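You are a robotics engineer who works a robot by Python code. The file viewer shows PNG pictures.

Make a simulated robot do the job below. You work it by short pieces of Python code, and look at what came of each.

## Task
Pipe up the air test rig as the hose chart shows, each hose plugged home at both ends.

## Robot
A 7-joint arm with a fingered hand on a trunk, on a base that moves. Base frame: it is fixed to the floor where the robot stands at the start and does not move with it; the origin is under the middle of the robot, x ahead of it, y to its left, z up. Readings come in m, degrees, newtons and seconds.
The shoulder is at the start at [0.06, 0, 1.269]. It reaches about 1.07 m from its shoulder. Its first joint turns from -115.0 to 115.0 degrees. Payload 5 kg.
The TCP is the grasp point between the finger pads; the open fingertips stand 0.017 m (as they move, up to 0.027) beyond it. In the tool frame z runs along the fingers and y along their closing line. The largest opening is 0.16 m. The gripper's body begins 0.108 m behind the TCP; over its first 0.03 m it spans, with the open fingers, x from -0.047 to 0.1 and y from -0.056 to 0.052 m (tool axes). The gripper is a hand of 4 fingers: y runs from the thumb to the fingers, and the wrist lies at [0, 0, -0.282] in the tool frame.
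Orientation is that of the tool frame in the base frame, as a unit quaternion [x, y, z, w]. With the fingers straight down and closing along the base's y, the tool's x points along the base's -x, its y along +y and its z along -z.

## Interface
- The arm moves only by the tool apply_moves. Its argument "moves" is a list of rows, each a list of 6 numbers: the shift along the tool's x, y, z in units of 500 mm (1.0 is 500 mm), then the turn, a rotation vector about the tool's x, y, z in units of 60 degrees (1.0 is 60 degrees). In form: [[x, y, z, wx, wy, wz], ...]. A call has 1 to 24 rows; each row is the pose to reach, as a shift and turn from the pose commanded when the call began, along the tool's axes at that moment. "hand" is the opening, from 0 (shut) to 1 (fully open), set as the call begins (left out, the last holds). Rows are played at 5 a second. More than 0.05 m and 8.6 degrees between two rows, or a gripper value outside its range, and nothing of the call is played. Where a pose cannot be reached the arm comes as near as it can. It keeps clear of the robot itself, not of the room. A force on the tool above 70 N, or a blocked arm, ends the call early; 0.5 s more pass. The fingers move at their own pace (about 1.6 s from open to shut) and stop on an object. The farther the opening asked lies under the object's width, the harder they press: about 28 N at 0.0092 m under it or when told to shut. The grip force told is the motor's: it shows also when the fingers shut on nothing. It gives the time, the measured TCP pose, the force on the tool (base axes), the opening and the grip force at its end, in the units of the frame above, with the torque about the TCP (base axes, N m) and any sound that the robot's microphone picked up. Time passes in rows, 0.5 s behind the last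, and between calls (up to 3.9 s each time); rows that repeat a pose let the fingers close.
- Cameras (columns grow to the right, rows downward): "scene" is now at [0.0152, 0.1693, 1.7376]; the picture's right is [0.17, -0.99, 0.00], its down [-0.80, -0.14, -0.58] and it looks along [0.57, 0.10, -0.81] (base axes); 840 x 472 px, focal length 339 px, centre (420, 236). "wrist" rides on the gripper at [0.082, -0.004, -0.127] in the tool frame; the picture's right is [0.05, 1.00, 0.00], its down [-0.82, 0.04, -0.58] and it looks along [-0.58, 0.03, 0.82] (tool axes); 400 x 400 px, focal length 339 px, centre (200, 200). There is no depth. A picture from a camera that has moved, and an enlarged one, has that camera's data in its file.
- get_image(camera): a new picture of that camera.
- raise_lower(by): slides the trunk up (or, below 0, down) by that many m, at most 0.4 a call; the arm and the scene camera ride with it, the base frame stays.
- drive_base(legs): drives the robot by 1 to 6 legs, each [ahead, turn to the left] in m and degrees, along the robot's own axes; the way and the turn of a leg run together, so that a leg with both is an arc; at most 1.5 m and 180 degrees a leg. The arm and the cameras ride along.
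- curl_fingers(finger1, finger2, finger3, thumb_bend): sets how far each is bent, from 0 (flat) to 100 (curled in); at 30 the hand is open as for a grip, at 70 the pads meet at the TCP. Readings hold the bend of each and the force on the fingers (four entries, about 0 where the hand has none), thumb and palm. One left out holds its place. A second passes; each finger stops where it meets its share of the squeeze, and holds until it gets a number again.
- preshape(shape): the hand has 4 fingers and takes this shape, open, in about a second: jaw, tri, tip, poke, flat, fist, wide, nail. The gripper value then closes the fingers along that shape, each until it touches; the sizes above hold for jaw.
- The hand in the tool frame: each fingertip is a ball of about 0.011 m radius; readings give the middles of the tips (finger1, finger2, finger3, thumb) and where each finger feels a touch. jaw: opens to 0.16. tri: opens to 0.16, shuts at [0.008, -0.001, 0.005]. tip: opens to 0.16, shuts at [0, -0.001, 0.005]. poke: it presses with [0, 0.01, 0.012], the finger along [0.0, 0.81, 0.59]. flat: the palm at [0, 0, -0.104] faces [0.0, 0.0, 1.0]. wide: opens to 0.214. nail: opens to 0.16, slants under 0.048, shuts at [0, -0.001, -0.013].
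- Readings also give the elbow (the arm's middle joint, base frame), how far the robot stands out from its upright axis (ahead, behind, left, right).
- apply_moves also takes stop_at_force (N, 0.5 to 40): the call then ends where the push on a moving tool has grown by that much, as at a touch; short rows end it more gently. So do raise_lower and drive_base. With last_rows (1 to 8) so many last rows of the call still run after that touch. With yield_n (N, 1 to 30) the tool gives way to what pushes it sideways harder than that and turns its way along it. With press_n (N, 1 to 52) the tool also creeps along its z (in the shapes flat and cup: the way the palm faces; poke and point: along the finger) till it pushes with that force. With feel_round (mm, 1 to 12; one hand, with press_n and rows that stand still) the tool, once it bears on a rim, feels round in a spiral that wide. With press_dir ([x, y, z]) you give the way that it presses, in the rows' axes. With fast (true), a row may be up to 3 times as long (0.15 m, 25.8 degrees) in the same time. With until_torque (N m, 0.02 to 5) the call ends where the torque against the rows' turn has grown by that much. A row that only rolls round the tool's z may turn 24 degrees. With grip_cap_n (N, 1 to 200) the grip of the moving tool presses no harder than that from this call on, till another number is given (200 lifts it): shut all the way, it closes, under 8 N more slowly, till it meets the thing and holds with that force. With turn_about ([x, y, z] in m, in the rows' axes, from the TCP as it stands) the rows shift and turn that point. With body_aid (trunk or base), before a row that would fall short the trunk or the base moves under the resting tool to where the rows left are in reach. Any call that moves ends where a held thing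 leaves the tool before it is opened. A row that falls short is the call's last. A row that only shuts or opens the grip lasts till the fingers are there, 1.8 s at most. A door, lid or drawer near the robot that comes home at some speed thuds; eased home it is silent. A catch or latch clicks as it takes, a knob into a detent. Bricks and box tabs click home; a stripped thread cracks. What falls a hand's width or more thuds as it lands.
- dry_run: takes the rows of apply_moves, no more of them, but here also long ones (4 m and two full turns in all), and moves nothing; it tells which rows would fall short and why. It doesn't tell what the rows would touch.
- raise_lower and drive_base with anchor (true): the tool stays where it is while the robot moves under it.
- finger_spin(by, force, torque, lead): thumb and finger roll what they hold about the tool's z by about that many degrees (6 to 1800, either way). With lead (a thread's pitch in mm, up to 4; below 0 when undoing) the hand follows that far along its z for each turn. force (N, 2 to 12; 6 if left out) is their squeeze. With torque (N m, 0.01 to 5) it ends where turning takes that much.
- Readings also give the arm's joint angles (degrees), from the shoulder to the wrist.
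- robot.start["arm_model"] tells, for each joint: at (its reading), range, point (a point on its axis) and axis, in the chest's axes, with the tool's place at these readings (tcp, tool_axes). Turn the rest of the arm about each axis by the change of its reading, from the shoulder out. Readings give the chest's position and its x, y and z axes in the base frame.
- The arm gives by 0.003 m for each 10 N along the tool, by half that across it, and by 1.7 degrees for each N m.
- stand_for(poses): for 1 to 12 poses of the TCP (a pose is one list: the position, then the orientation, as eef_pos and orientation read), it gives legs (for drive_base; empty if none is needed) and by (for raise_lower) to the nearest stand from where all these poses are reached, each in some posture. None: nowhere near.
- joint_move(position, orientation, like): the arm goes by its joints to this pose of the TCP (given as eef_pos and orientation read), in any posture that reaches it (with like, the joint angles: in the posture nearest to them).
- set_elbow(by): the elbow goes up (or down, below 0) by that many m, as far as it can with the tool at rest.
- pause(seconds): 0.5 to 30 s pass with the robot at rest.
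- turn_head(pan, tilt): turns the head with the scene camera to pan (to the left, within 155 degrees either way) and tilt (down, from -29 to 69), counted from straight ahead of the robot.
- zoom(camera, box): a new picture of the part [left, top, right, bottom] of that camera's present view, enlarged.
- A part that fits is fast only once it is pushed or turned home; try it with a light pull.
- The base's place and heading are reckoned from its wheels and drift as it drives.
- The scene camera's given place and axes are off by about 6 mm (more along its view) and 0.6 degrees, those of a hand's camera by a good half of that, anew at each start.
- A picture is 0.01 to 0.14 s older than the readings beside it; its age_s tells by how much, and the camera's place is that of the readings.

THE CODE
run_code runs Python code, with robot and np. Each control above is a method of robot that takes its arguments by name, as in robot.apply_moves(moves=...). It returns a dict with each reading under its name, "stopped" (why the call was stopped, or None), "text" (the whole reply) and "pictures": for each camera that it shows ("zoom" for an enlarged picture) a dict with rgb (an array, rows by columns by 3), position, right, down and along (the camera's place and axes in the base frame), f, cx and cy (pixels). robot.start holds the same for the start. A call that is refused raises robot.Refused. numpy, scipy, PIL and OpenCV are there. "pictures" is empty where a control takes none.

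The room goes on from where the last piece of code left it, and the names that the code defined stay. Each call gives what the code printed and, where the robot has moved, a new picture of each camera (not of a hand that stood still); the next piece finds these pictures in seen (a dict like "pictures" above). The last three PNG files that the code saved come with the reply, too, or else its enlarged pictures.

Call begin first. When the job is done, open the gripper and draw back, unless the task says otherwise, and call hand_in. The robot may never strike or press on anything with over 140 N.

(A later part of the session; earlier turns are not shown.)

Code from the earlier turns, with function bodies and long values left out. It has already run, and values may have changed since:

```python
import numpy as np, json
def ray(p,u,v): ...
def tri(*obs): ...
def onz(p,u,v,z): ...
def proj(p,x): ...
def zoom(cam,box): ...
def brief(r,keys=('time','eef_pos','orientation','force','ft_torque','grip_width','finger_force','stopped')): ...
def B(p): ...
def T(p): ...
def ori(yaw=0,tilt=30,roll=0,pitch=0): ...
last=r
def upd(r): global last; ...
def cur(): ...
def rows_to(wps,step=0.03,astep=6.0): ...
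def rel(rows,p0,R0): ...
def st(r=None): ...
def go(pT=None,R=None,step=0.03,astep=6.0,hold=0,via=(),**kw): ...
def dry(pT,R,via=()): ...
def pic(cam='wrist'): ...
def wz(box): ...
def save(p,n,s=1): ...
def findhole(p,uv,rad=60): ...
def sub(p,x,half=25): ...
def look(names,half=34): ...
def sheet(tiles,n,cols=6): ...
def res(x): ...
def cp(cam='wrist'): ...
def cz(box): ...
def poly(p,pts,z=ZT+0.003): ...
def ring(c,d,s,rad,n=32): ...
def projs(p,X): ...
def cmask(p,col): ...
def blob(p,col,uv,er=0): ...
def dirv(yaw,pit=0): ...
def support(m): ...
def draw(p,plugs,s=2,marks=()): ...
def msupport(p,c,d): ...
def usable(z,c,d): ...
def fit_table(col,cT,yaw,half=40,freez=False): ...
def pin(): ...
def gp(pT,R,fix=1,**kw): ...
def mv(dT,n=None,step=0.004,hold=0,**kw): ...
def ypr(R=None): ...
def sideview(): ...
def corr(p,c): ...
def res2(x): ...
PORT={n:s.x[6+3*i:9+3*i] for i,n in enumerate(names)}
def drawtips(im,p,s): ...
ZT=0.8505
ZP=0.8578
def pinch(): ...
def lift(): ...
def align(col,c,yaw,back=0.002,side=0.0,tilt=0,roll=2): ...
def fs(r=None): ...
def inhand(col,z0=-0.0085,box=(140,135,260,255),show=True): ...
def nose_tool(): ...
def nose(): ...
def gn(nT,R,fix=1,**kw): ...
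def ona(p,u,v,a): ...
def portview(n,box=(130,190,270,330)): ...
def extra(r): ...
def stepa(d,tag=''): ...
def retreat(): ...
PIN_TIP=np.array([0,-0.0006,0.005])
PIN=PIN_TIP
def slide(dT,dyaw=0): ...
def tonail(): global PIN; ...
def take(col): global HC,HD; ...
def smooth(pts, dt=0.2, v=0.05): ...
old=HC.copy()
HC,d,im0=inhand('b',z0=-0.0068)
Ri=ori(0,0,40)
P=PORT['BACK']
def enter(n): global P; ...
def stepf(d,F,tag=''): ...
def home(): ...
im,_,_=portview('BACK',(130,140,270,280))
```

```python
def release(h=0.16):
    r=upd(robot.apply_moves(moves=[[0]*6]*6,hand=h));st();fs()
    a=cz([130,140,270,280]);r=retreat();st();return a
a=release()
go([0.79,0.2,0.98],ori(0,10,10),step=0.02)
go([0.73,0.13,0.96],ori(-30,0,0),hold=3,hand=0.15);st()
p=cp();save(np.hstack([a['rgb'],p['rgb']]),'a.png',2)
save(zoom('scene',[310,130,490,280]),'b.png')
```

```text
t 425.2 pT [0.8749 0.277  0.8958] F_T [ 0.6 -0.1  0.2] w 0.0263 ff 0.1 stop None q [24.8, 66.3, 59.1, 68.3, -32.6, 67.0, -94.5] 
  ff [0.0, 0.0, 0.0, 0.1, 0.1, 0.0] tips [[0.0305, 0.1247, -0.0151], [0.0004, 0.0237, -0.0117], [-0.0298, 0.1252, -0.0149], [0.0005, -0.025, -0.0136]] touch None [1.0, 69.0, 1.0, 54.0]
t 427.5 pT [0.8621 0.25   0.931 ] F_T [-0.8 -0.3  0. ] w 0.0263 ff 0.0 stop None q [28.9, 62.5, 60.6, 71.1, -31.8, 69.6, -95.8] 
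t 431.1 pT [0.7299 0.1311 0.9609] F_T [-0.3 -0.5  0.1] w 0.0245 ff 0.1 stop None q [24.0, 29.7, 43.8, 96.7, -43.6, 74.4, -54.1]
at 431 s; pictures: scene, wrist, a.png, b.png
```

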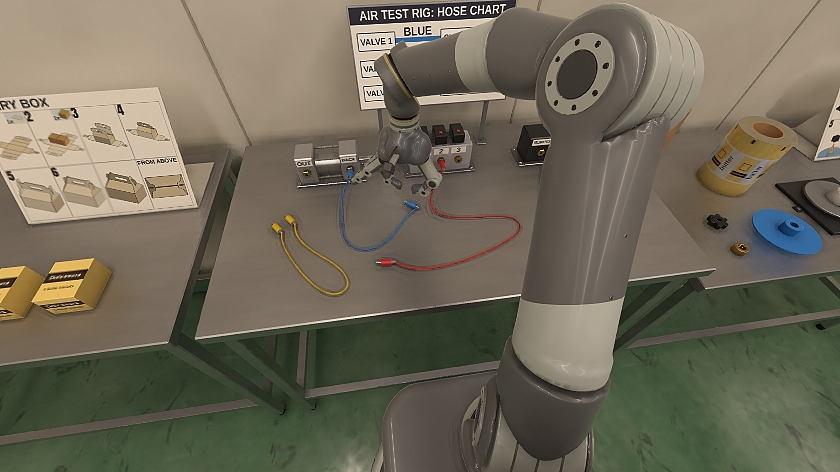

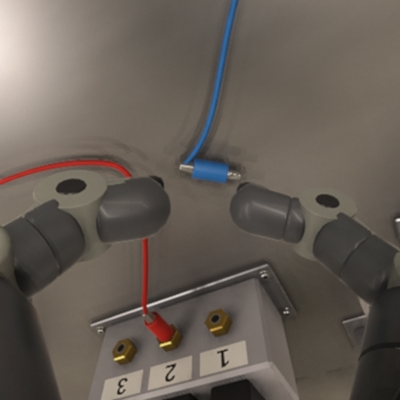

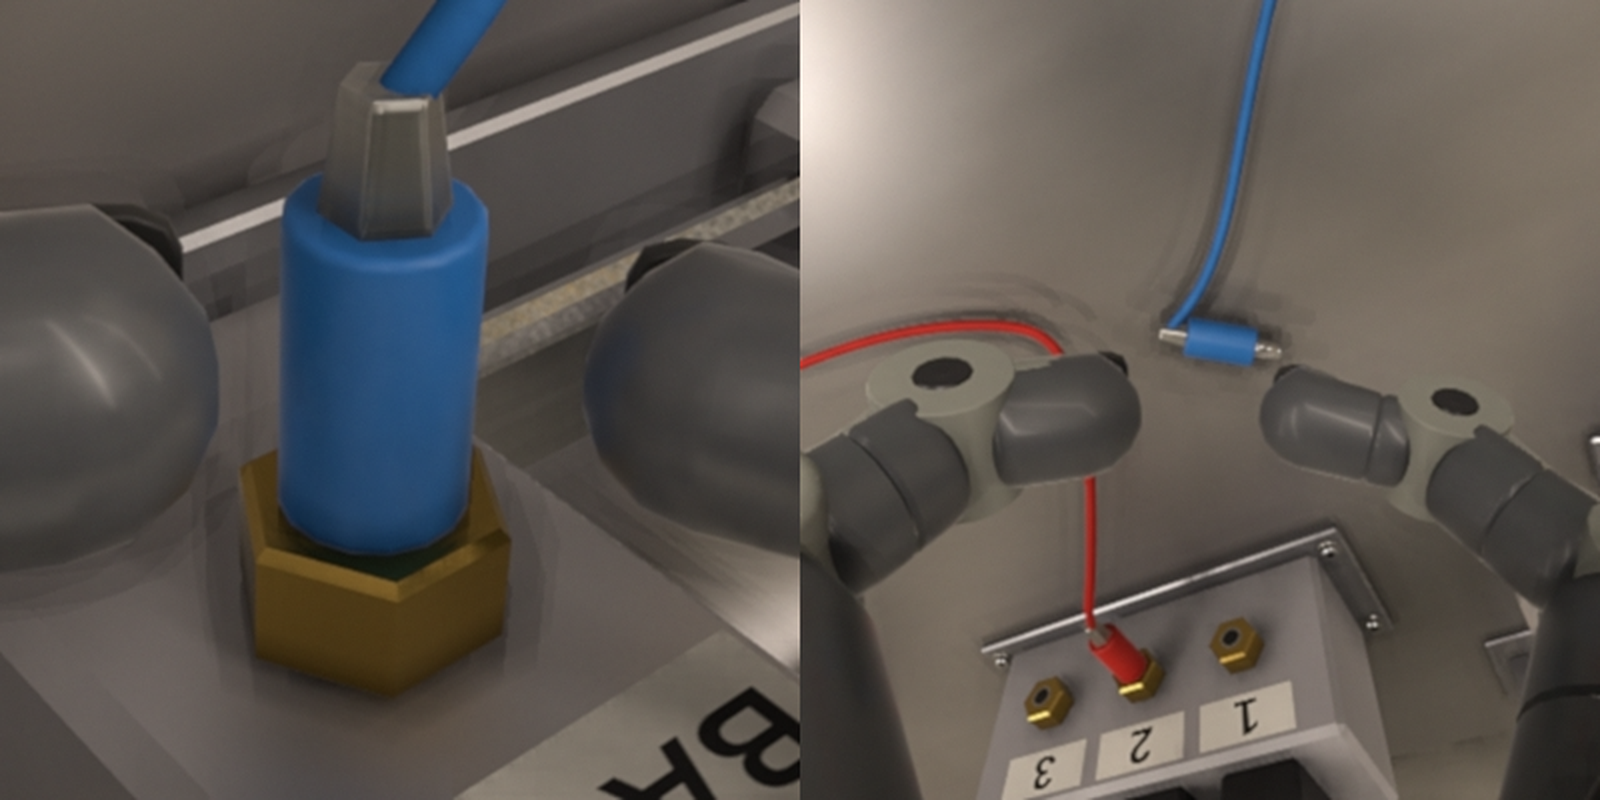

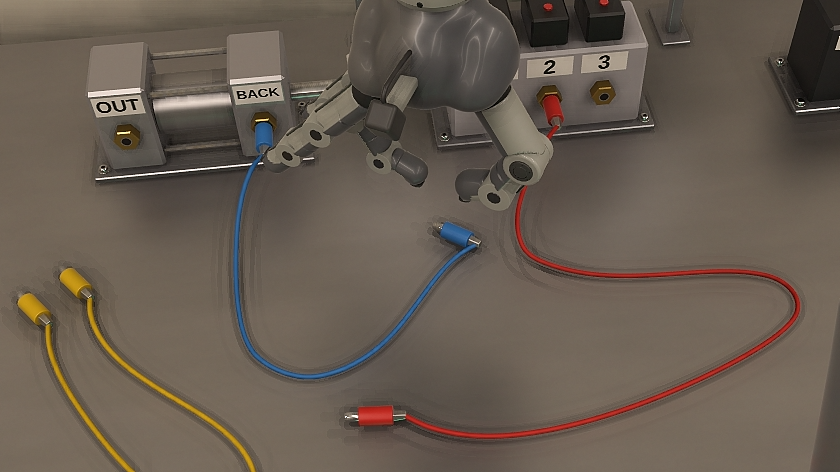

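```python
c=T(onz(p,211,171,ZP));f=T(onz(p,181,167,ZP));n_=T(onz(p,241,176,ZP));yaw=np.degrees(np.arctan2(*(n_-f)[[1,0]]));print(c,yaw)
fw=T(dirv(yaw));lf=np.array([-fw[1],fw[0],0])
for uv in [(375,318),(395,290),(415,255),(432,190),(445,130),(458,60),(470,0)]:
    X=T(onz(p,uv[0]/2,uv[1]/2,ZT+0.003))-c;print('back %.0f left %.0f'%(-X@fw*1000,X@lf*1000))
gp([c[0],c[1],0.91],ori(yaw,0,1.5),hold=3,fix=0)
c,yaw,im=fit_table('b',c,yaw);save(im,'a.png',2)
```

```text
[0.7772 0.1141 0.8578] 53.412486877387416
back 19 left 5
back 13 left 18
back 9 left 33
back 7 left 57
back 7 left 76
back 7 left 97
back 7 left 113
plug [0.7776 0.1141 0.8578] yaw 52.4 rms px 0.58
at 435 s; pictures: scene, wrist, a.png
```

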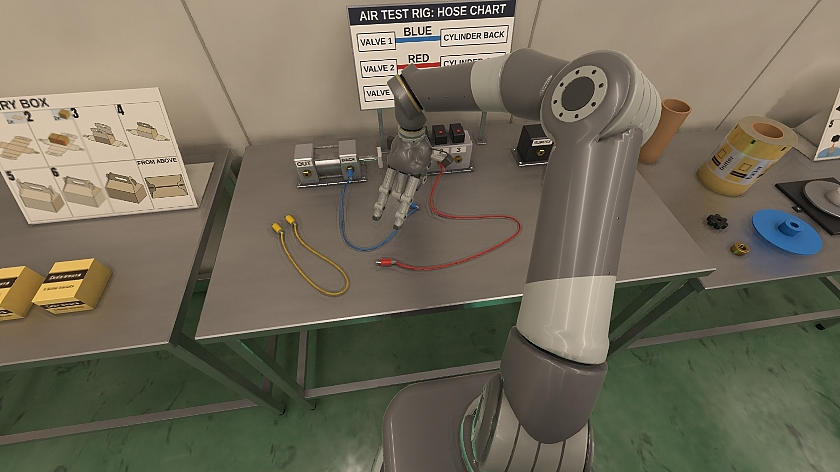

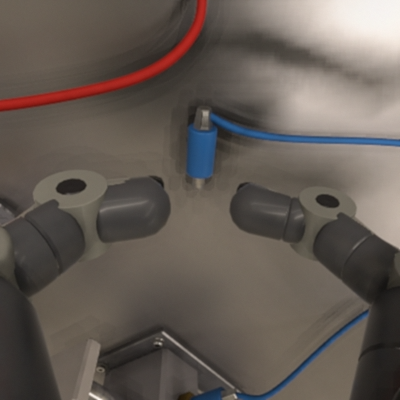

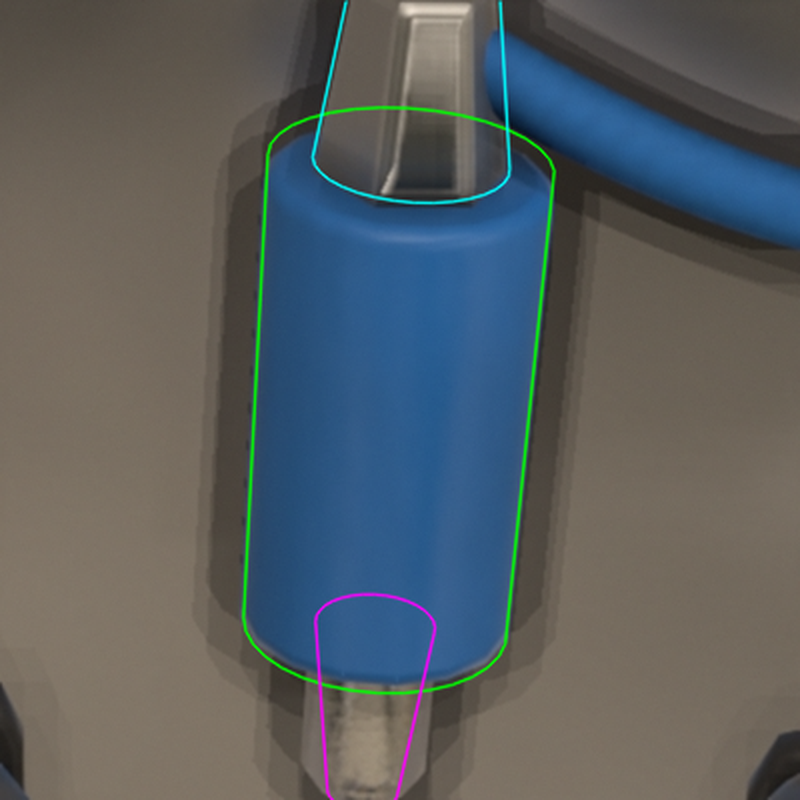

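```python
def totip():
    global PIN
    upd(robot.preshape(shape='tip'));PIN=PIN_TIP
    go(hold=10,hand=0.135)
mv([0,0,0.07],step=0.02)
totip()
c,yaw,a=align('b',c,yaw,back=-0.001,roll=-1)
r=upd(robot.apply_moves(moves=[[0]*6]*8,hand=0.0,press_n=3,grip_cap_n=4));st();fs()
b=cz([130,120,270,260]);save(np.hstack([a['rgb'],b['rgb']]),'a.png',1.5)
```

```text
plug [0.7775 0.1133 0.8578] yaw 52.5 rms px 0.56
plug [0.7772 0.1146 0.8578] yaw 52.2 rms px 0.59
corr [ 0.0007 -0.0002 -0.0332] [52.9  0.  -0.9]
t 447.4 pT [0.776  0.1175 0.868 ] F_T [-0.8  0.   1.3] w 0.0222 ff 0.0 stop stopped in row 12: the force on the tool changed by as much as was asked; the commanded pose now lies on the row's line, as far along as the tool got q [27.0, 45.9, 49.8, 92.4, -59.6, 70.8, -127.7] 
[0.7766 0.1171 0.863 ] [0.0, 0.8, 0.0, 0.0, 0.0, 0.0]
t 449.8 pT [0.7762 0.1175 0.868 ] F_T [ 0.2 -0.3  3.2] w 0.0088 ff 3.9 stop None q [26.9, 45.9, 49.8, 92.5, -59.7, 70.7, -127.6] 
  ff [0.0, 4.1, 0.1, 0.1, 6.1, 0.1] tips [[0.0302, 0.1059, -0.0012], [0.0005, 0.0154, 0.0061], [-0.0302, 0.1054, -0.0008], [0.0001, -0.0166, 0.0038]] touch [None, [-0.0001, 0.0076, 0.0101], None, [0.0013, -0.0109, 0.0123]] [17.0, 68.0, 18.0, 68.0]
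at 450 s; pictures: scene, wrist, a.png
```

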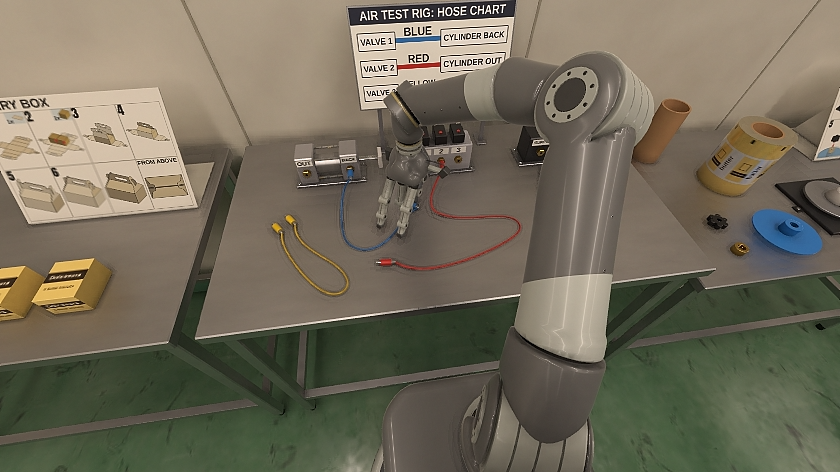

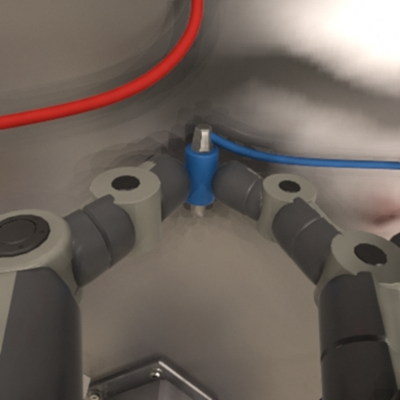

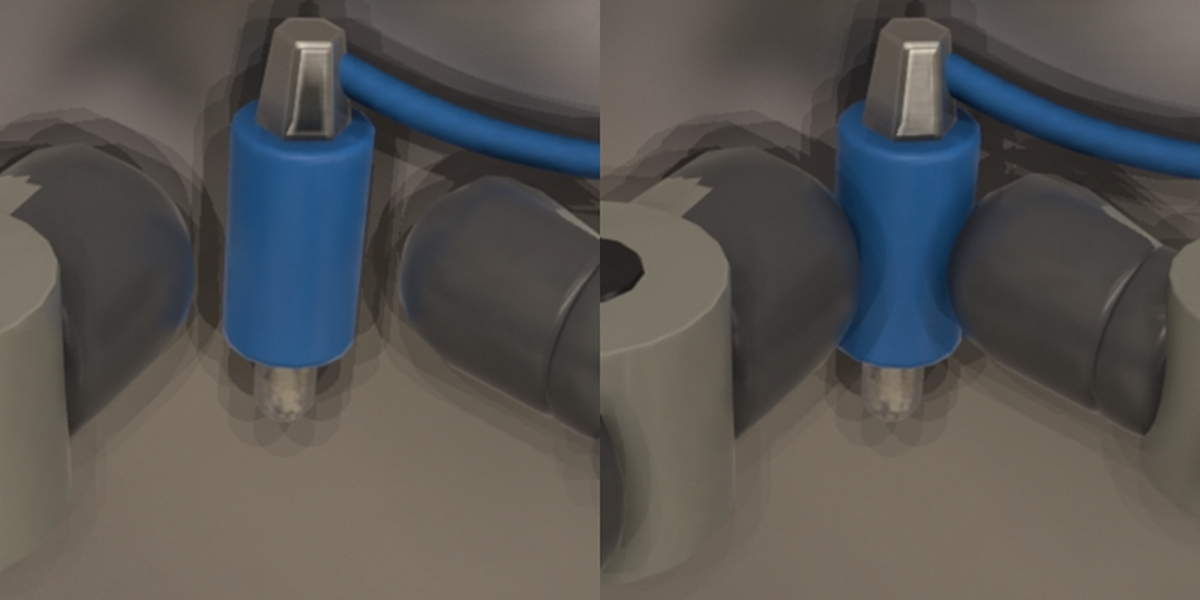

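```python
q,yaw=slide([0.008,0.0,0],-55)
tonail()
c,yaw,a=align('b',[q[0],q[1],ZP],yaw,back=0.003,roll=1.5)
save(a,'a.png',2)
```

```text
t 454.7 pT [0.7849 0.1155 0.8719] F_T [-0.   0.4 -0.1] w 0.0086 ff 4.1 stop None q [21.2, 43.8, 41.6, 89.4, -52.5, 70.3, -77.6] 
t 460.0 pT [0.7846 0.116  0.9193] F_T [ 0.2  0.1 -0.2] w 0.0234 ff 0.0 stop None q [21.8, 40.0, 42.6, 87.7, -51.0, 75.7, -81.8] 
plug [0.784  0.1139 0.8578] yaw -2.1 rms px 0.74
plug [0.7839 0.1147 0.8578] yaw -2.1 rms px 0.87
corr [ 0.0004 -0.0007 -0.0341] [-2.5  0.2  1.5]
t 471.7 pT [0.7822 0.1137 0.8496] F_T [-0.2  0.1  0.8] w 0.0239 ff 0.0 stop stopped in row 16: the force on the tool changed by as much as was asked; the commanded pose now lies on the row's line, as far along as the tool got q [22.4, 44.8, 40.9, 91.5, -50.1, 65.3, -76.7] 
[0.7821 0.1127 0.8624] [0.0, 0.0, 0.0, 0.1, 1.7, 0.1]
at 472 s; pictures: scene, wrist, a.png
```

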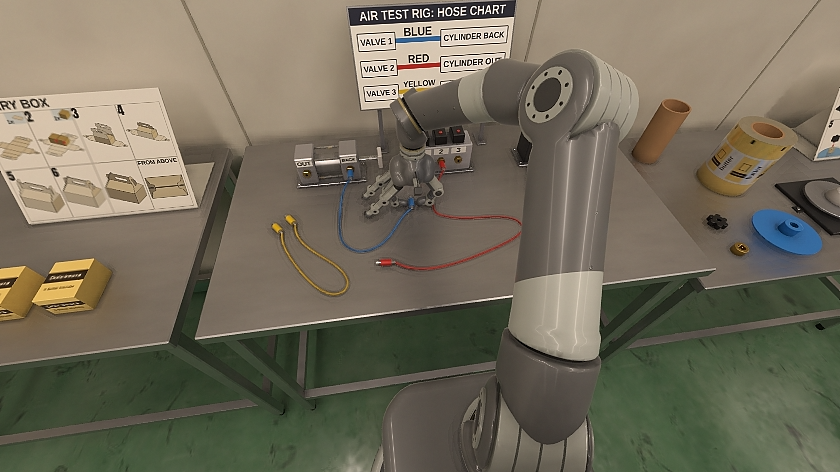

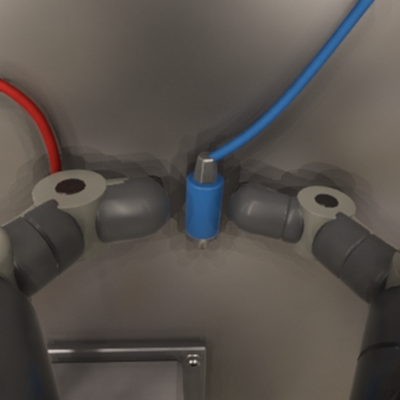

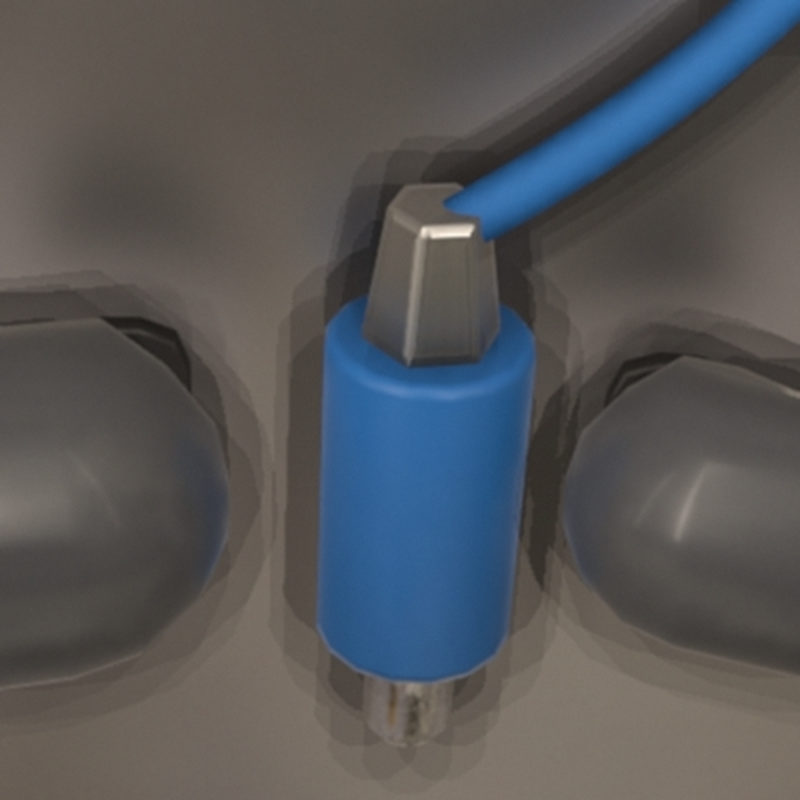

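```python
save(take('b'),'a.png')
```

```text
[0.7823 0.1131 0.862 ] [0.0, 0.1, 0.0, 0.1, 4.4, 0.0]
t 475.5 pT [0.782  0.1176 0.8513] F_T [0.3 1.4 4.4] w 0.0096 ff 4.8 stop None q [23.3, 44.8, 41.7, 91.6, -49.1, 64.9, -77.4] 
  ff [2.6, 3.7, 3.0, 0.1, 3.8, 0.1] tips [[0.03, 0.1076, -0.0018], [0.0, 0.0138, -0.012], [-0.0302, 0.1082, -0.0028], [0.0002, -0.019, -0.0145]] touch [[0.0301, 0.1085, 0.0071], [-0.0003, 0.0051, -0.0103], [-0.0309, 0.1076, 0.0076], [0.0002, -0.009, -0.0108]] [16.0, 73.0, 16.0, 57.0]
t 476.8 pT [0.7814 0.1139 0.8764] F_T [-0.3  1.3 -0.5] w 0.0096 ff 5.4 stop None q [22.9, 42.5, 41.8, 90.8, -49.1, 68.4, -79.0] 
  ff [0.0, 3.8, 0.0, 0.1, 3.9, 0.0] tips [[0.0301, 0.1007, 0.0022], [0.0, 0.0138, -0.012], [-0.0304, 0.1025, 0.0011], [0.0002, -0.019, -0.0145]] touch [None, [0.0002, 0.0047, -0.0106], None, [-0.0002, -0.0092, -0.011]] [22.0, 73.0, 21.0, 57.0]
t 478.4 pT [0.7813 0.1141 0.8762] F_T [ 0.2  0.1 -0.2] w 0.0085 ff 11.4 stop None q [22.9, 42.5, 41.8, 90.8, -49.1, 68.4, -79.0] 
t 480.1 pT [0.7813 0.1141 0.8762] F_T [-0.1  0.  -0.3] w 0.0066 ff 27.9 stop None q [22.9, 42.5, 41.8, 90.8, -49.1, 68.4, -79.0] 
  ff [0.1, 22.7, 0.0, 0.1, 23.5, 0.1] tips [[0.0294, 0.0948, 0.0048], [-0.0005, 0.0128, -0.0121], [-0.0305, 0.0951, 0.0048], [-0.0001, -0.0172, -0.015]] touch [None, [0.0001, 0.0057, -0.0105], None, [0.0006, -0.0077, -0.012]] [26.0, 74.0, 27.0, 58.0]
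  ff [0.1, 22.7, 0.0, 0.0, 23.4, 0.0] tips [[0.0299, 0.1262, -0.0161], [-0.0005, 0.0128, -0.0121], [-0.0307, 0.1263, -0.0164], [-0.0001, -0.0172, -0.015]] touch [None, [0.0001, 0.0063, -0.0106], None, [0.0002, -0.0079, -0.0121]] [0.0, 74.0, 0.0, 58.0]
in hand mm [-2.6 -2.1 -8.6] yaw(left),pitch(up) [ 0.5 -2.1] rms 0.71
at 482 s; pictures: scene, wrist, a.png
```

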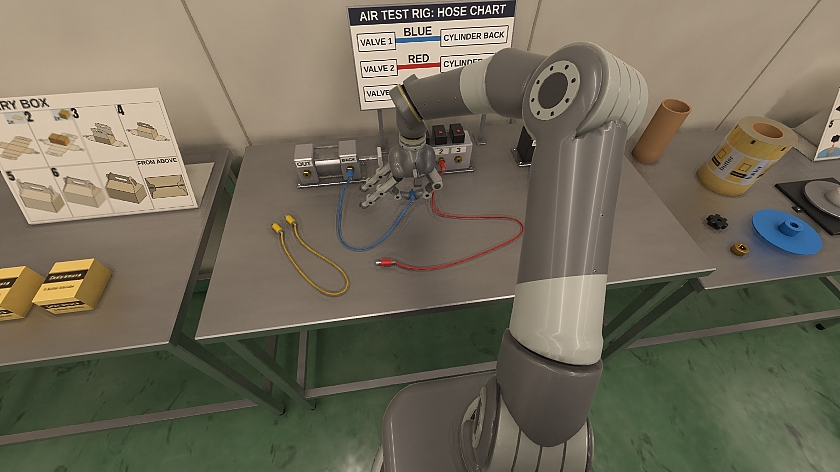

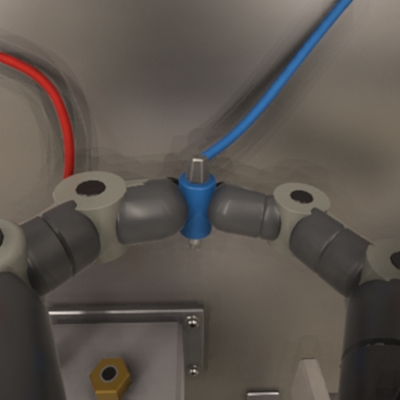

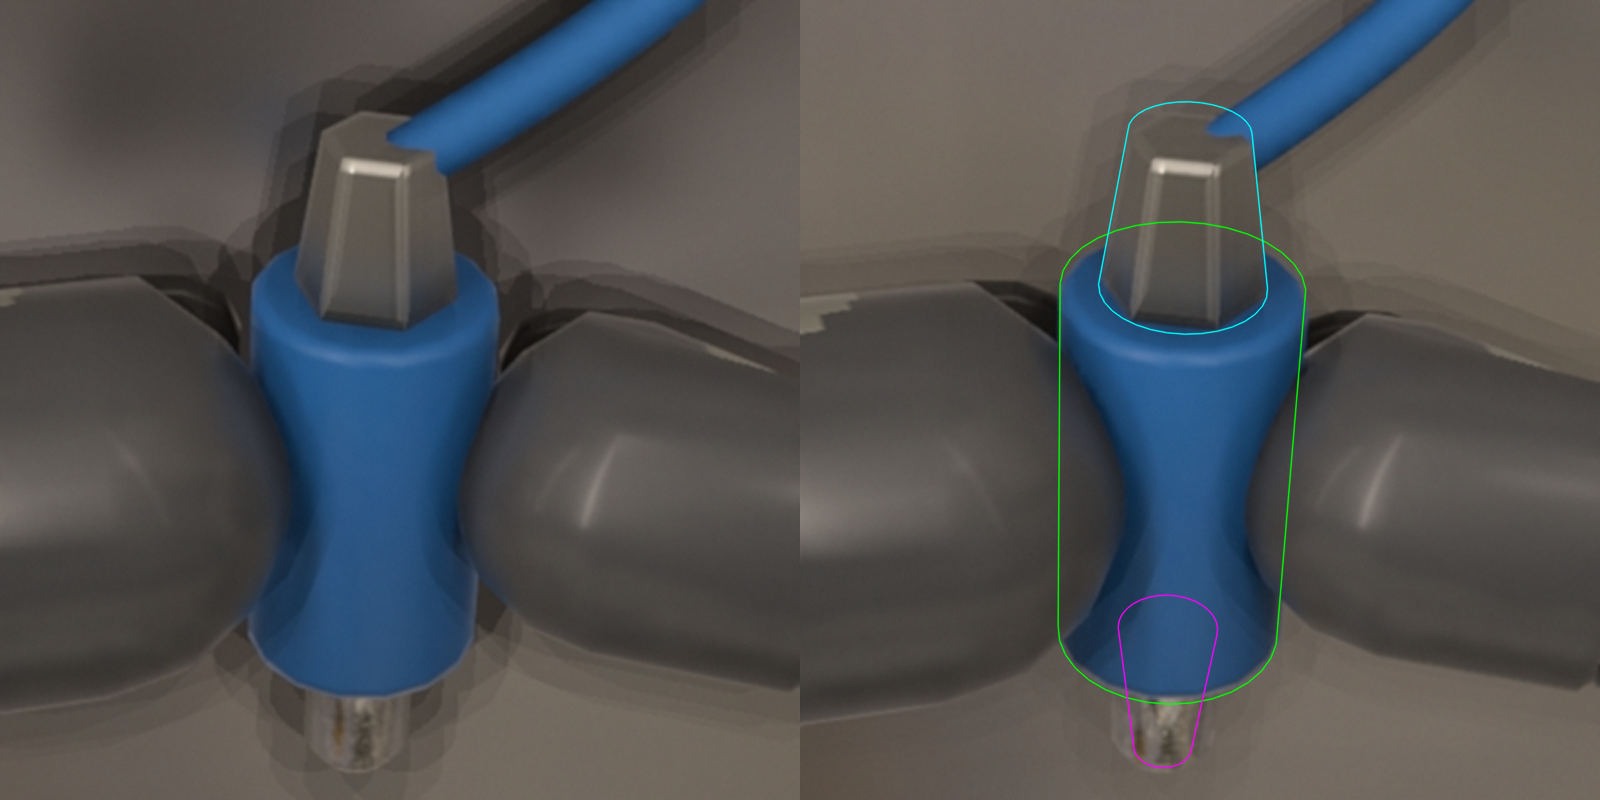

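```python
A2=cp();pm,Rm=A2['tm']
def intool(p,u,v,x):
    pm,Rm=p['tm'];o,d=ray(p,u,v);o=Rm.T@(o-pm);d=Rm.T@d;return (o+d*(x-o[0])/d[0])*1000
for x in (0.011,0.0135,0.016):
    print(x,'thumb DIP',intool(A2,90,188,x),'edges',intool(A2,54,192,x),intool(A2,126,188,x),'finger DIP',intool(A2,299,193,x),intool(A2,273,193,x))
gn([0.80,0.15,0.95],ori(0,0,0),step=0.012,hold=3,fix=0);st()
A3=cp();save(np.hstack([A2['rgb'],A3['rgb']]),'a.png',2)
```

```text
0.011 thumb DIP [ 11.     -41.429  -19.8293] edges [ 11.     -53.1772 -23.4463] [ 11.     -28.5262 -18.7456] finger DIP [ 11.      36.3053 -16.7964] [ 11.      26.2627 -17.6149]
0.0135 thumb DIP [ 13.5    -40.0776 -23.599 ] edges [ 13.5    -51.4004 -27.0851] [ 13.5    -27.642  -22.5546] finger DIP [ 13.5     34.8419 -20.6759] [ 13.5     25.163  -21.4648]
0.016 thumb DIP [ 16.     -38.7262 -27.3688] edges [ 16.     -49.6236 -30.7238] [ 16.     -26.7578 -26.3635] finger DIP [ 16.      33.3786 -24.5555] [ 16.      24.0632 -25.3147]
t 484.2 pT [0.7727 0.1533 0.9434] F_T [-0.2  0.2 -0. ] w 0.1311 ff 23.5 stop None q [19.1, 37.8, 43.1, 87.6, -49.2, 77.7, -82.7]
at 484 s; pictures: scene, wrist, a.png
```

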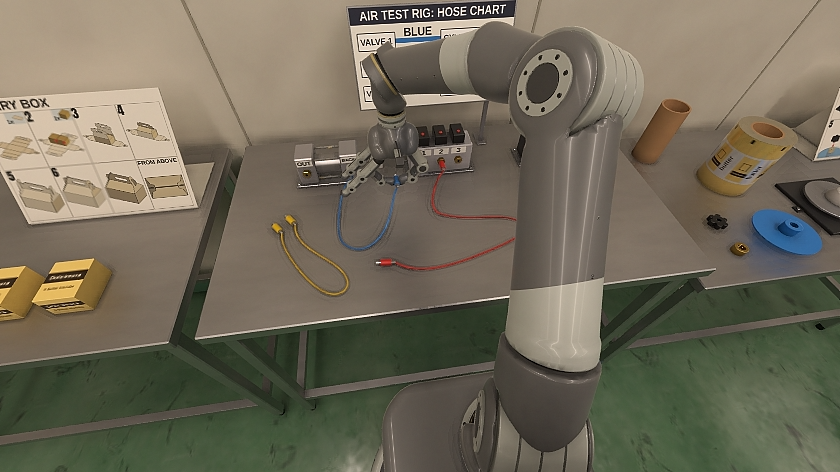

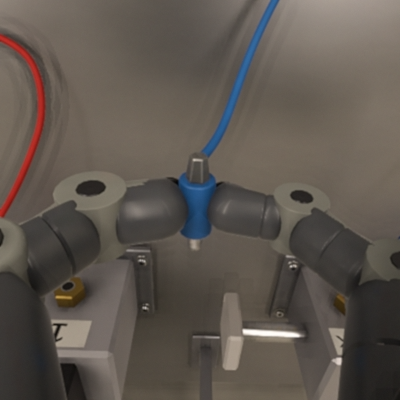

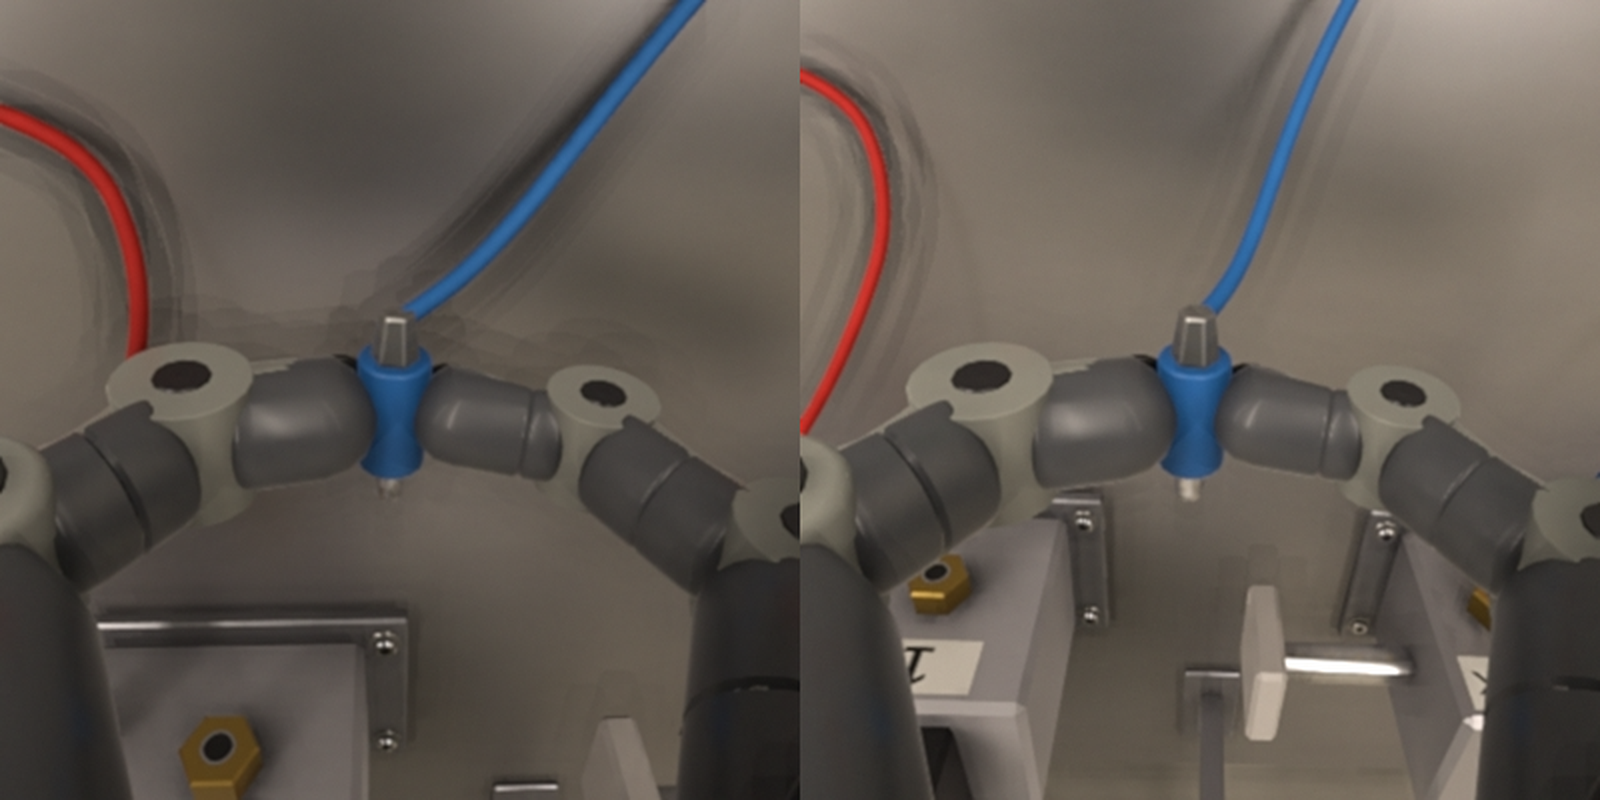

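```python
x,e=tri((A2,615/2,719/2),(A3,462/2,588/2));print('plate front bottom',T(x),e);xa=T(x)
print('front top',ona(A3,468/2,675/2,xa[0]),ona(A3,453/2,675/2,xa[0]),ona(A3,485/2,675/2,xa[0]))
zt_=ona(A3,468/2,675/2,xa[0])[2];print('back top',T(onz(A3,461/2,738/2,zt_)))
x,e=tri((A2,385/2,643/2),(A3,284/2,523/2));print('valve screw',T(x),e)
x,e=tri((A2,408/2,620/2),(A3,302/2,494/2));print('valve plate corner',T(x),e)
print('block edge',ona(A2,363/2,700/2,0.902),ona(A3,222/2,706/2,0.902))
```

```text
plate front bottom [0.9173 0.1861 0.8776] [0.0002, 0.0002]
front top [0.9173 0.1853 0.9182] [0.9173 0.1798 0.9184] [0.9173 0.1916 0.9179]
back top [0.9601 0.1872 0.9182]
valve screw [0.906  0.1094 0.8554] [0.0004, 0.0004]
valve plate corner [0.8832 0.1178 0.8624] [0.0007, 0.0007]
block edge [0.902  0.1028 0.8786] [0.902  0.102  0.9428]
at 484 s; pictures: none, as the robot has not moved
```

```python
HC,d,im0=inhand('b');fs()
Ri=ori(1.5,0,-11);P=PORT['V1']
dry(P+[0.012,0,0]-T(Ri@nose_tool()),Ri)
gn(P+[-0.06,0.01,0.03],Ri,step=0.012,astep=4,fix=0);st()
gn(P+[-0.02,0,0],Ri,step=0.006,hold=3,fix=2,stop_at_force=5);st();print(nose(),ypr());fs()
im,X,N=portview('V1');save(np.hstack([im0,im]),'a.png')
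save(zoom('scene',[350,120,480,200]),'b.png')
```

```text
in hand mm [-2.7 -2.1 -8.5] yaw(left),pitch(up) [ 0.5 -2.5] rms 0.92
  ff [0.1, 22.7, 0.0, 0.0, 23.4, 0.0] tips [[0.0299, 0.1262, -0.0161], [-0.0005, 0.0128, -0.0121], [-0.0307, 0.1263, -0.0164], [-0.0001, -0.0172, -0.015]] touch [None, [-0.0006, 0.0058, -0.0101], None, [-0.0006, -0.0078, -0.0119]] [0.0, 74.0, 0.0, 87.0]
every row is in reach
fingertips at the last pose, as now bent (base frame): [[0.696, 0.512, 0.883], [0.77, 0.423, 0.901], [0.75, 0.537, 0.884], [0.782, 0.397, 0.91]]
t 486.3 pT [0.8036 0.0704 0.9222] F_T [-0.4  1.6  0. ] w 0.1311 ff 23.0 stop None q [15.9, 40.2, 35.2, 84.0, -58.5, 80.4, -85.7] 
t 491.0 pT [0.841  0.0612 0.8923] F_T [-0.3 -0.   0.1] w 0.1311 ff 23.2 stop None q [14.4, 47.6, 34.0, 75.5, -61.7, 82.2, -88.7] 
[0.8682 0.0616 0.901 ] [  1.7  -0.1 -11. ]
  ff [0.1, 22.8, 0.0, 0.0, 23.3, 0.1] tips [[0.0299, 0.1262, -0.0161], [-0.0005, 0.0128, -0.0121], [-0.0307, 0.1263, -0.0164], [-0.0001, -0.0172, -0.015]] touch [None, [-0.0002, 0.0059, -0.0096], None, [0.0003, -0.0074, -0.0116]] [0.0, 74.0, 0.0, 87.0]
hole seen [0.8895 0.063  0.8996] minus map [ 0.      0.0006 -0.0008] hole-nose [ 0.0211  0.0019 -0.0009]
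at 491 s; pictures: scene, wrist, a.png, b.png
```

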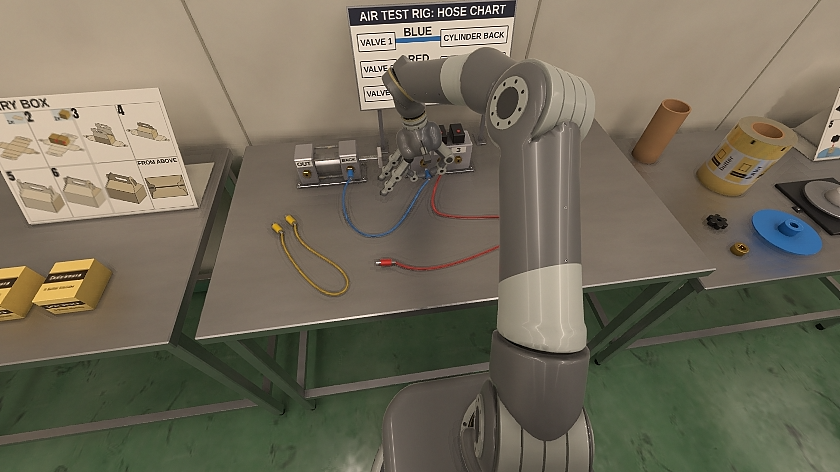

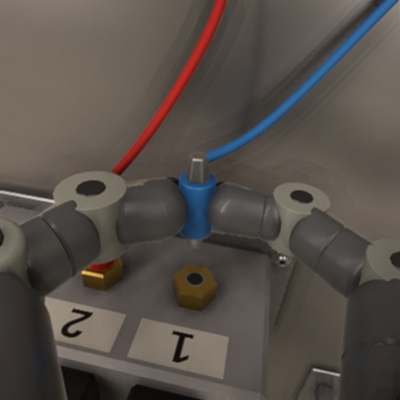

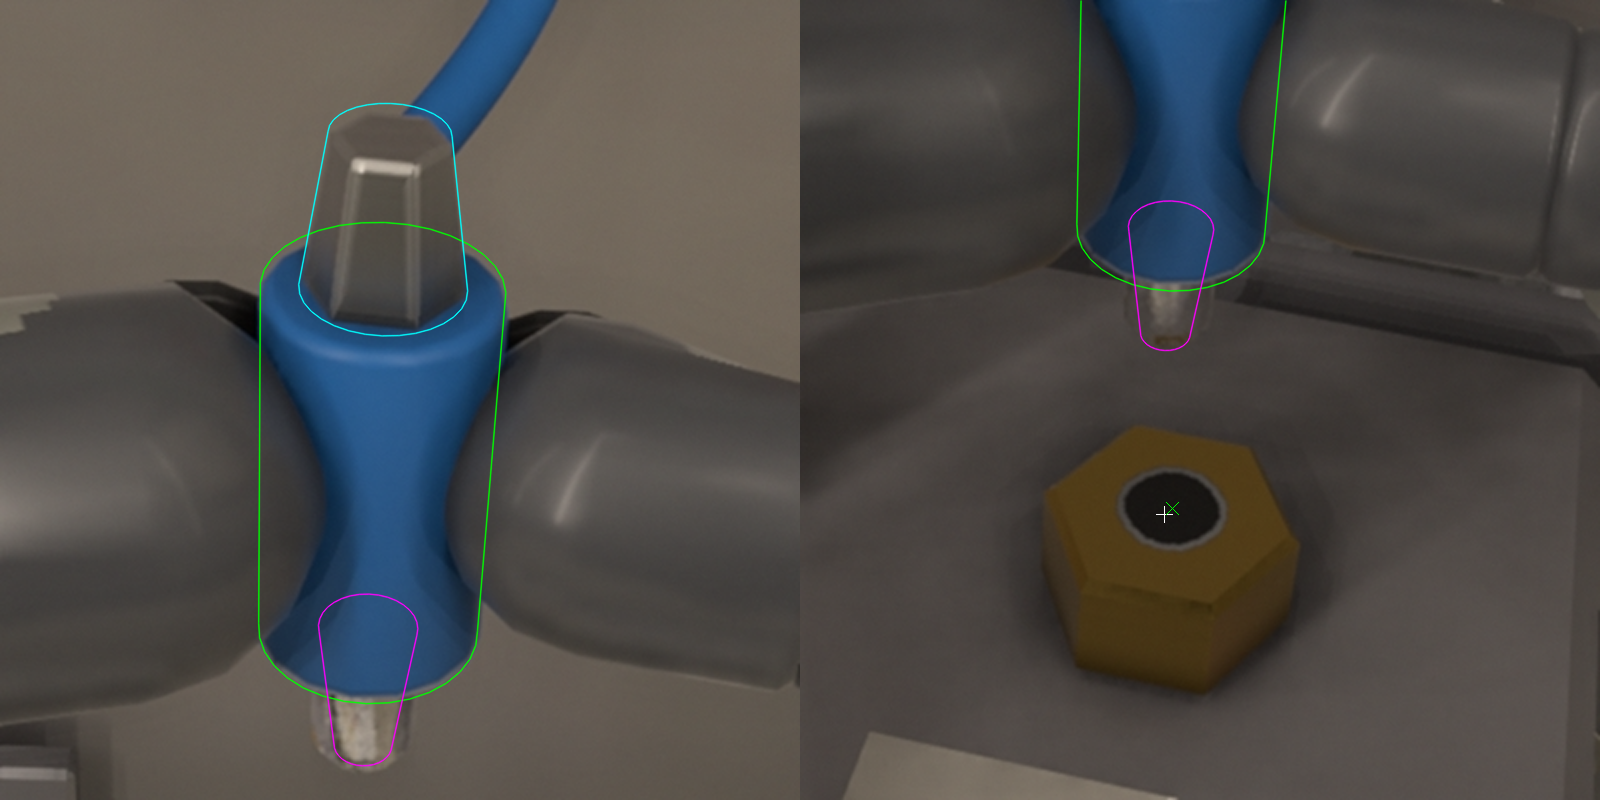

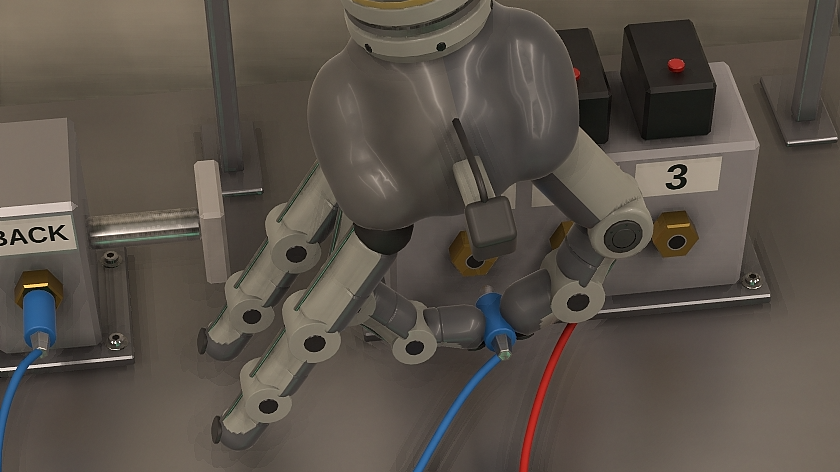

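```python
save(enter('V1'),'a.png')
save(zoom('scene',[350,120,480,200]),'b.png')
```

```text
hole seen [0.8895 0.063  0.8996] minus map [ 0.      0.0006 -0.0008] hole-nose [ 0.0211  0.0019 -0.0009]
hole seen [0.8895 0.062  0.901 ] minus map [ 0.     -0.0005  0.0006] hole-nose [0.0051 0.0007 0.0014]
nudged [0.0051 0.001  0.0011]
t 496.2 pT [0.8674 0.0613 0.8938] F_T [-0.3  0.3  1.1] w 0.1312 ff 23.0 stop stopped in row 13: the force on the tool changed by as much as was asked; the commanded pose now lies on the row's line, as far along as the tool got q [11.8, 51.1, 32.5, 68.0, -62.6, 85.7, -92.2] 
depth 5.1
  ff [0.0, 23.1, 0.0, 0.0, 23.2, 0.1] tips [[0.0299, 0.1262, -0.0161], [-0.0005, 0.0117, -0.0119], [-0.0307, 0.1263, -0.0164], [-0.0001, -0.0172, -0.015]] touch [None, [0.0001, 0.0045, -0.0092], None, [-0.0004, -0.0078, -0.01]] [0.0, 74.0, 0.0, 87.0]
no hole; map-nose [-0.0049 -0.0004 -0.0013]
at 496 s; pictures: scene, wrist, a.png, b.png
```

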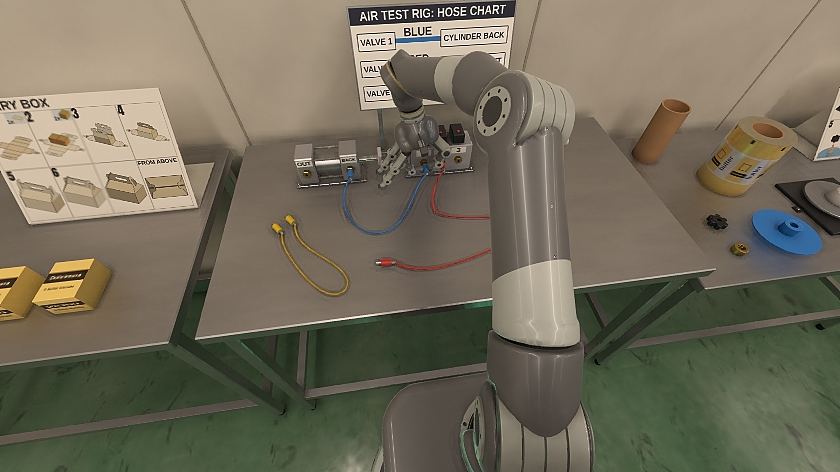

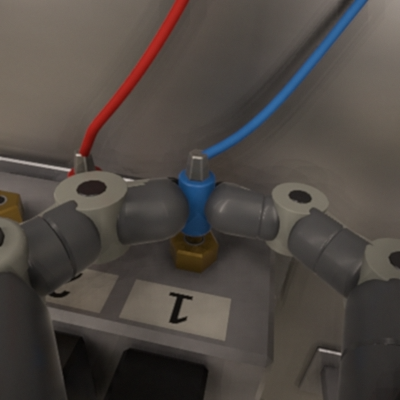

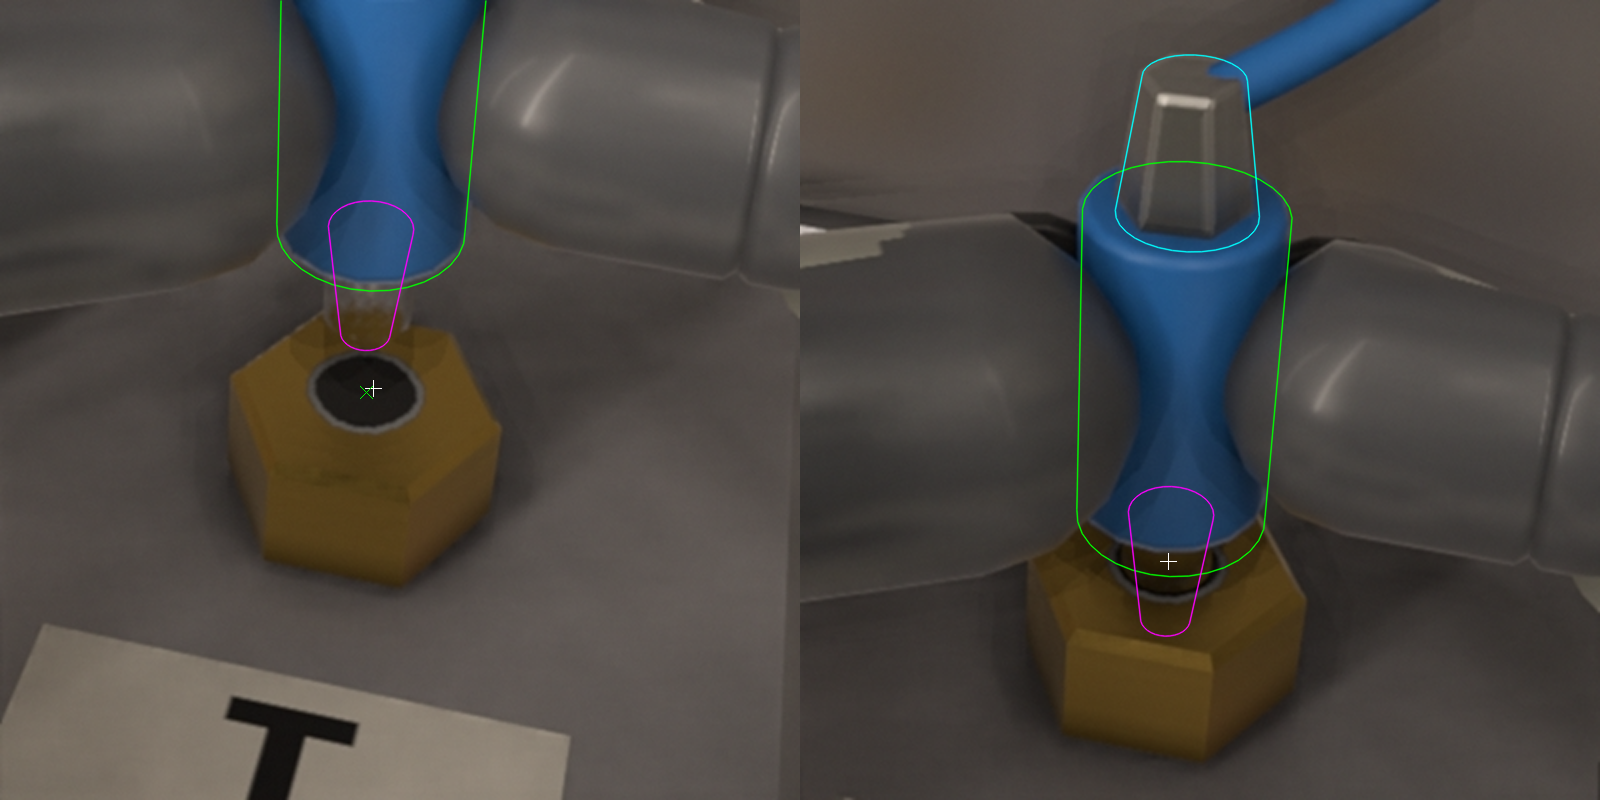

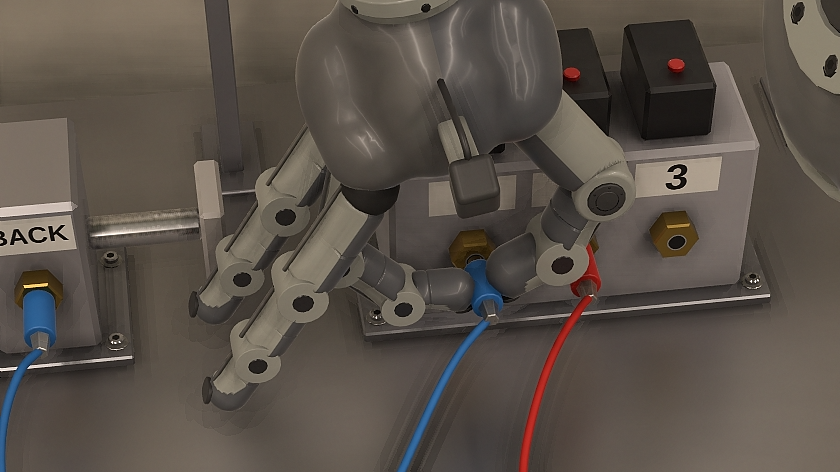

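```python
ok=home()
im,_,_=portview('V1',(130,140,270,280));save(im,'a.png');fs()
```

```text
push depth 5.1 [-3.1 -0.2  0.9] [0.0, 23.2, 0.0, 0.0, 23.1, 0.0] []
push depth 5.6 [-5.7 -1.5  1.6] [0.1, 23.3, 0.0, 0.0, 24.6, 0.0] []
push depth 7.2 [-6.2 -0.7  0.4] [0.0, 23.6, 0.1, 0.0, 23.9, 0.1] []
push depth 7.4 [-7.  -1.4  2.5] [0.0, 23.4, 0.0, 0.0, 24.8, 0.1] []
push depth 6.9 [-8.7 -0.6  0.6] [0.0, 23.7, 0.0, 0.0, 24.3, 0.0] []
push depth 7.1 [-10.2  -1.4   0.9] [0.0, 23.5, 0.0, 0.1, 24.7, 0.0] []
push depth 7.1 [-10.1  -1.5   1.1] [0.0, 23.5, 0.0, 0.0, 24.7, 0.0] []
push depth 9.0 [-12.7  -0.6   1. ] [0.0, 23.8, 0.0, 0.1, 24.2, 0.0] []
push depth 9.3 [-13.9  -0.2   1.9] [0.1, 24.0, 0.0, 0.1, 23.9, 0.1] []
push depth 12.0 [-12.1  -0.4   1.6] [0.0, 24.2, 0.0, 0.1, 24.1, 0.0] []
push depth 12.5 [-12.   -0.2   1.1] [0.0, 24.2, 0.0, 0.0, 24.0, 0.0] ['heard: snap']
seat depth 12.6 [-11.7   0.3  -0.2] [0.1, 24.6, 0.1, 0.1, 23.8, 0.0] []
seat depth 14.1 [-13.   -0.9  -0.4] [0.0, 23.8, 0.0, 0.0, 24.2, 0.0] []
back depth 14.0 [-9.1 -0.1 -0.8] [0.0, 24.1, 0.1, 0.0, 23.8, 0.0] []
back depth 13.8 [-3.9  0.3 -1.2] [0.1, 24.2, 0.1, 0.0, 23.3, 0.0] []
back depth 13.7 [-0.8  0.2  0.5] [0.0, 24.2, 0.0, 0.0, 23.8, 0.0] []
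back depth 13.5 [ 1.7  1.3 -0. ] [0.1, 24.7, 0.0, 0.1, 23.2, 0.0] []
back depth 13.4 [ 5.3 -0.1 -0.3] [0.1, 24.5, 0.1, 0.1, 23.8, 0.0] []
ease depth 13.4 [3.1 0.3 0.3] [0.1, 24.4, 0.0, 0.0, 24.1, 0.1] []
ease depth 13.5 [ 0.3 -0.3  0.4] [0.0, 24.3, 0.0, 0.1, 24.0, 0.0] []
no hole; map-nose [-0.0125  0.0002 -0.0021]
  ff [0.0, 24.3, 0.0, 0.1, 24.0, 0.0] tips [[0.0299, 0.1262, -0.0161], [-0.0005, 0.0117, -0.0119], [-0.0307, 0.1263, -0.0164], [-0.0001, -0.0172, -0.015]] touch [None, [0.0, 0.0053, -0.0081], None, [-0.001, -0.0085, -0.0089]] [0.0, 74.0, 0.0, 87.0]
at 510 s; pictures: scene, wrist, a.png
```

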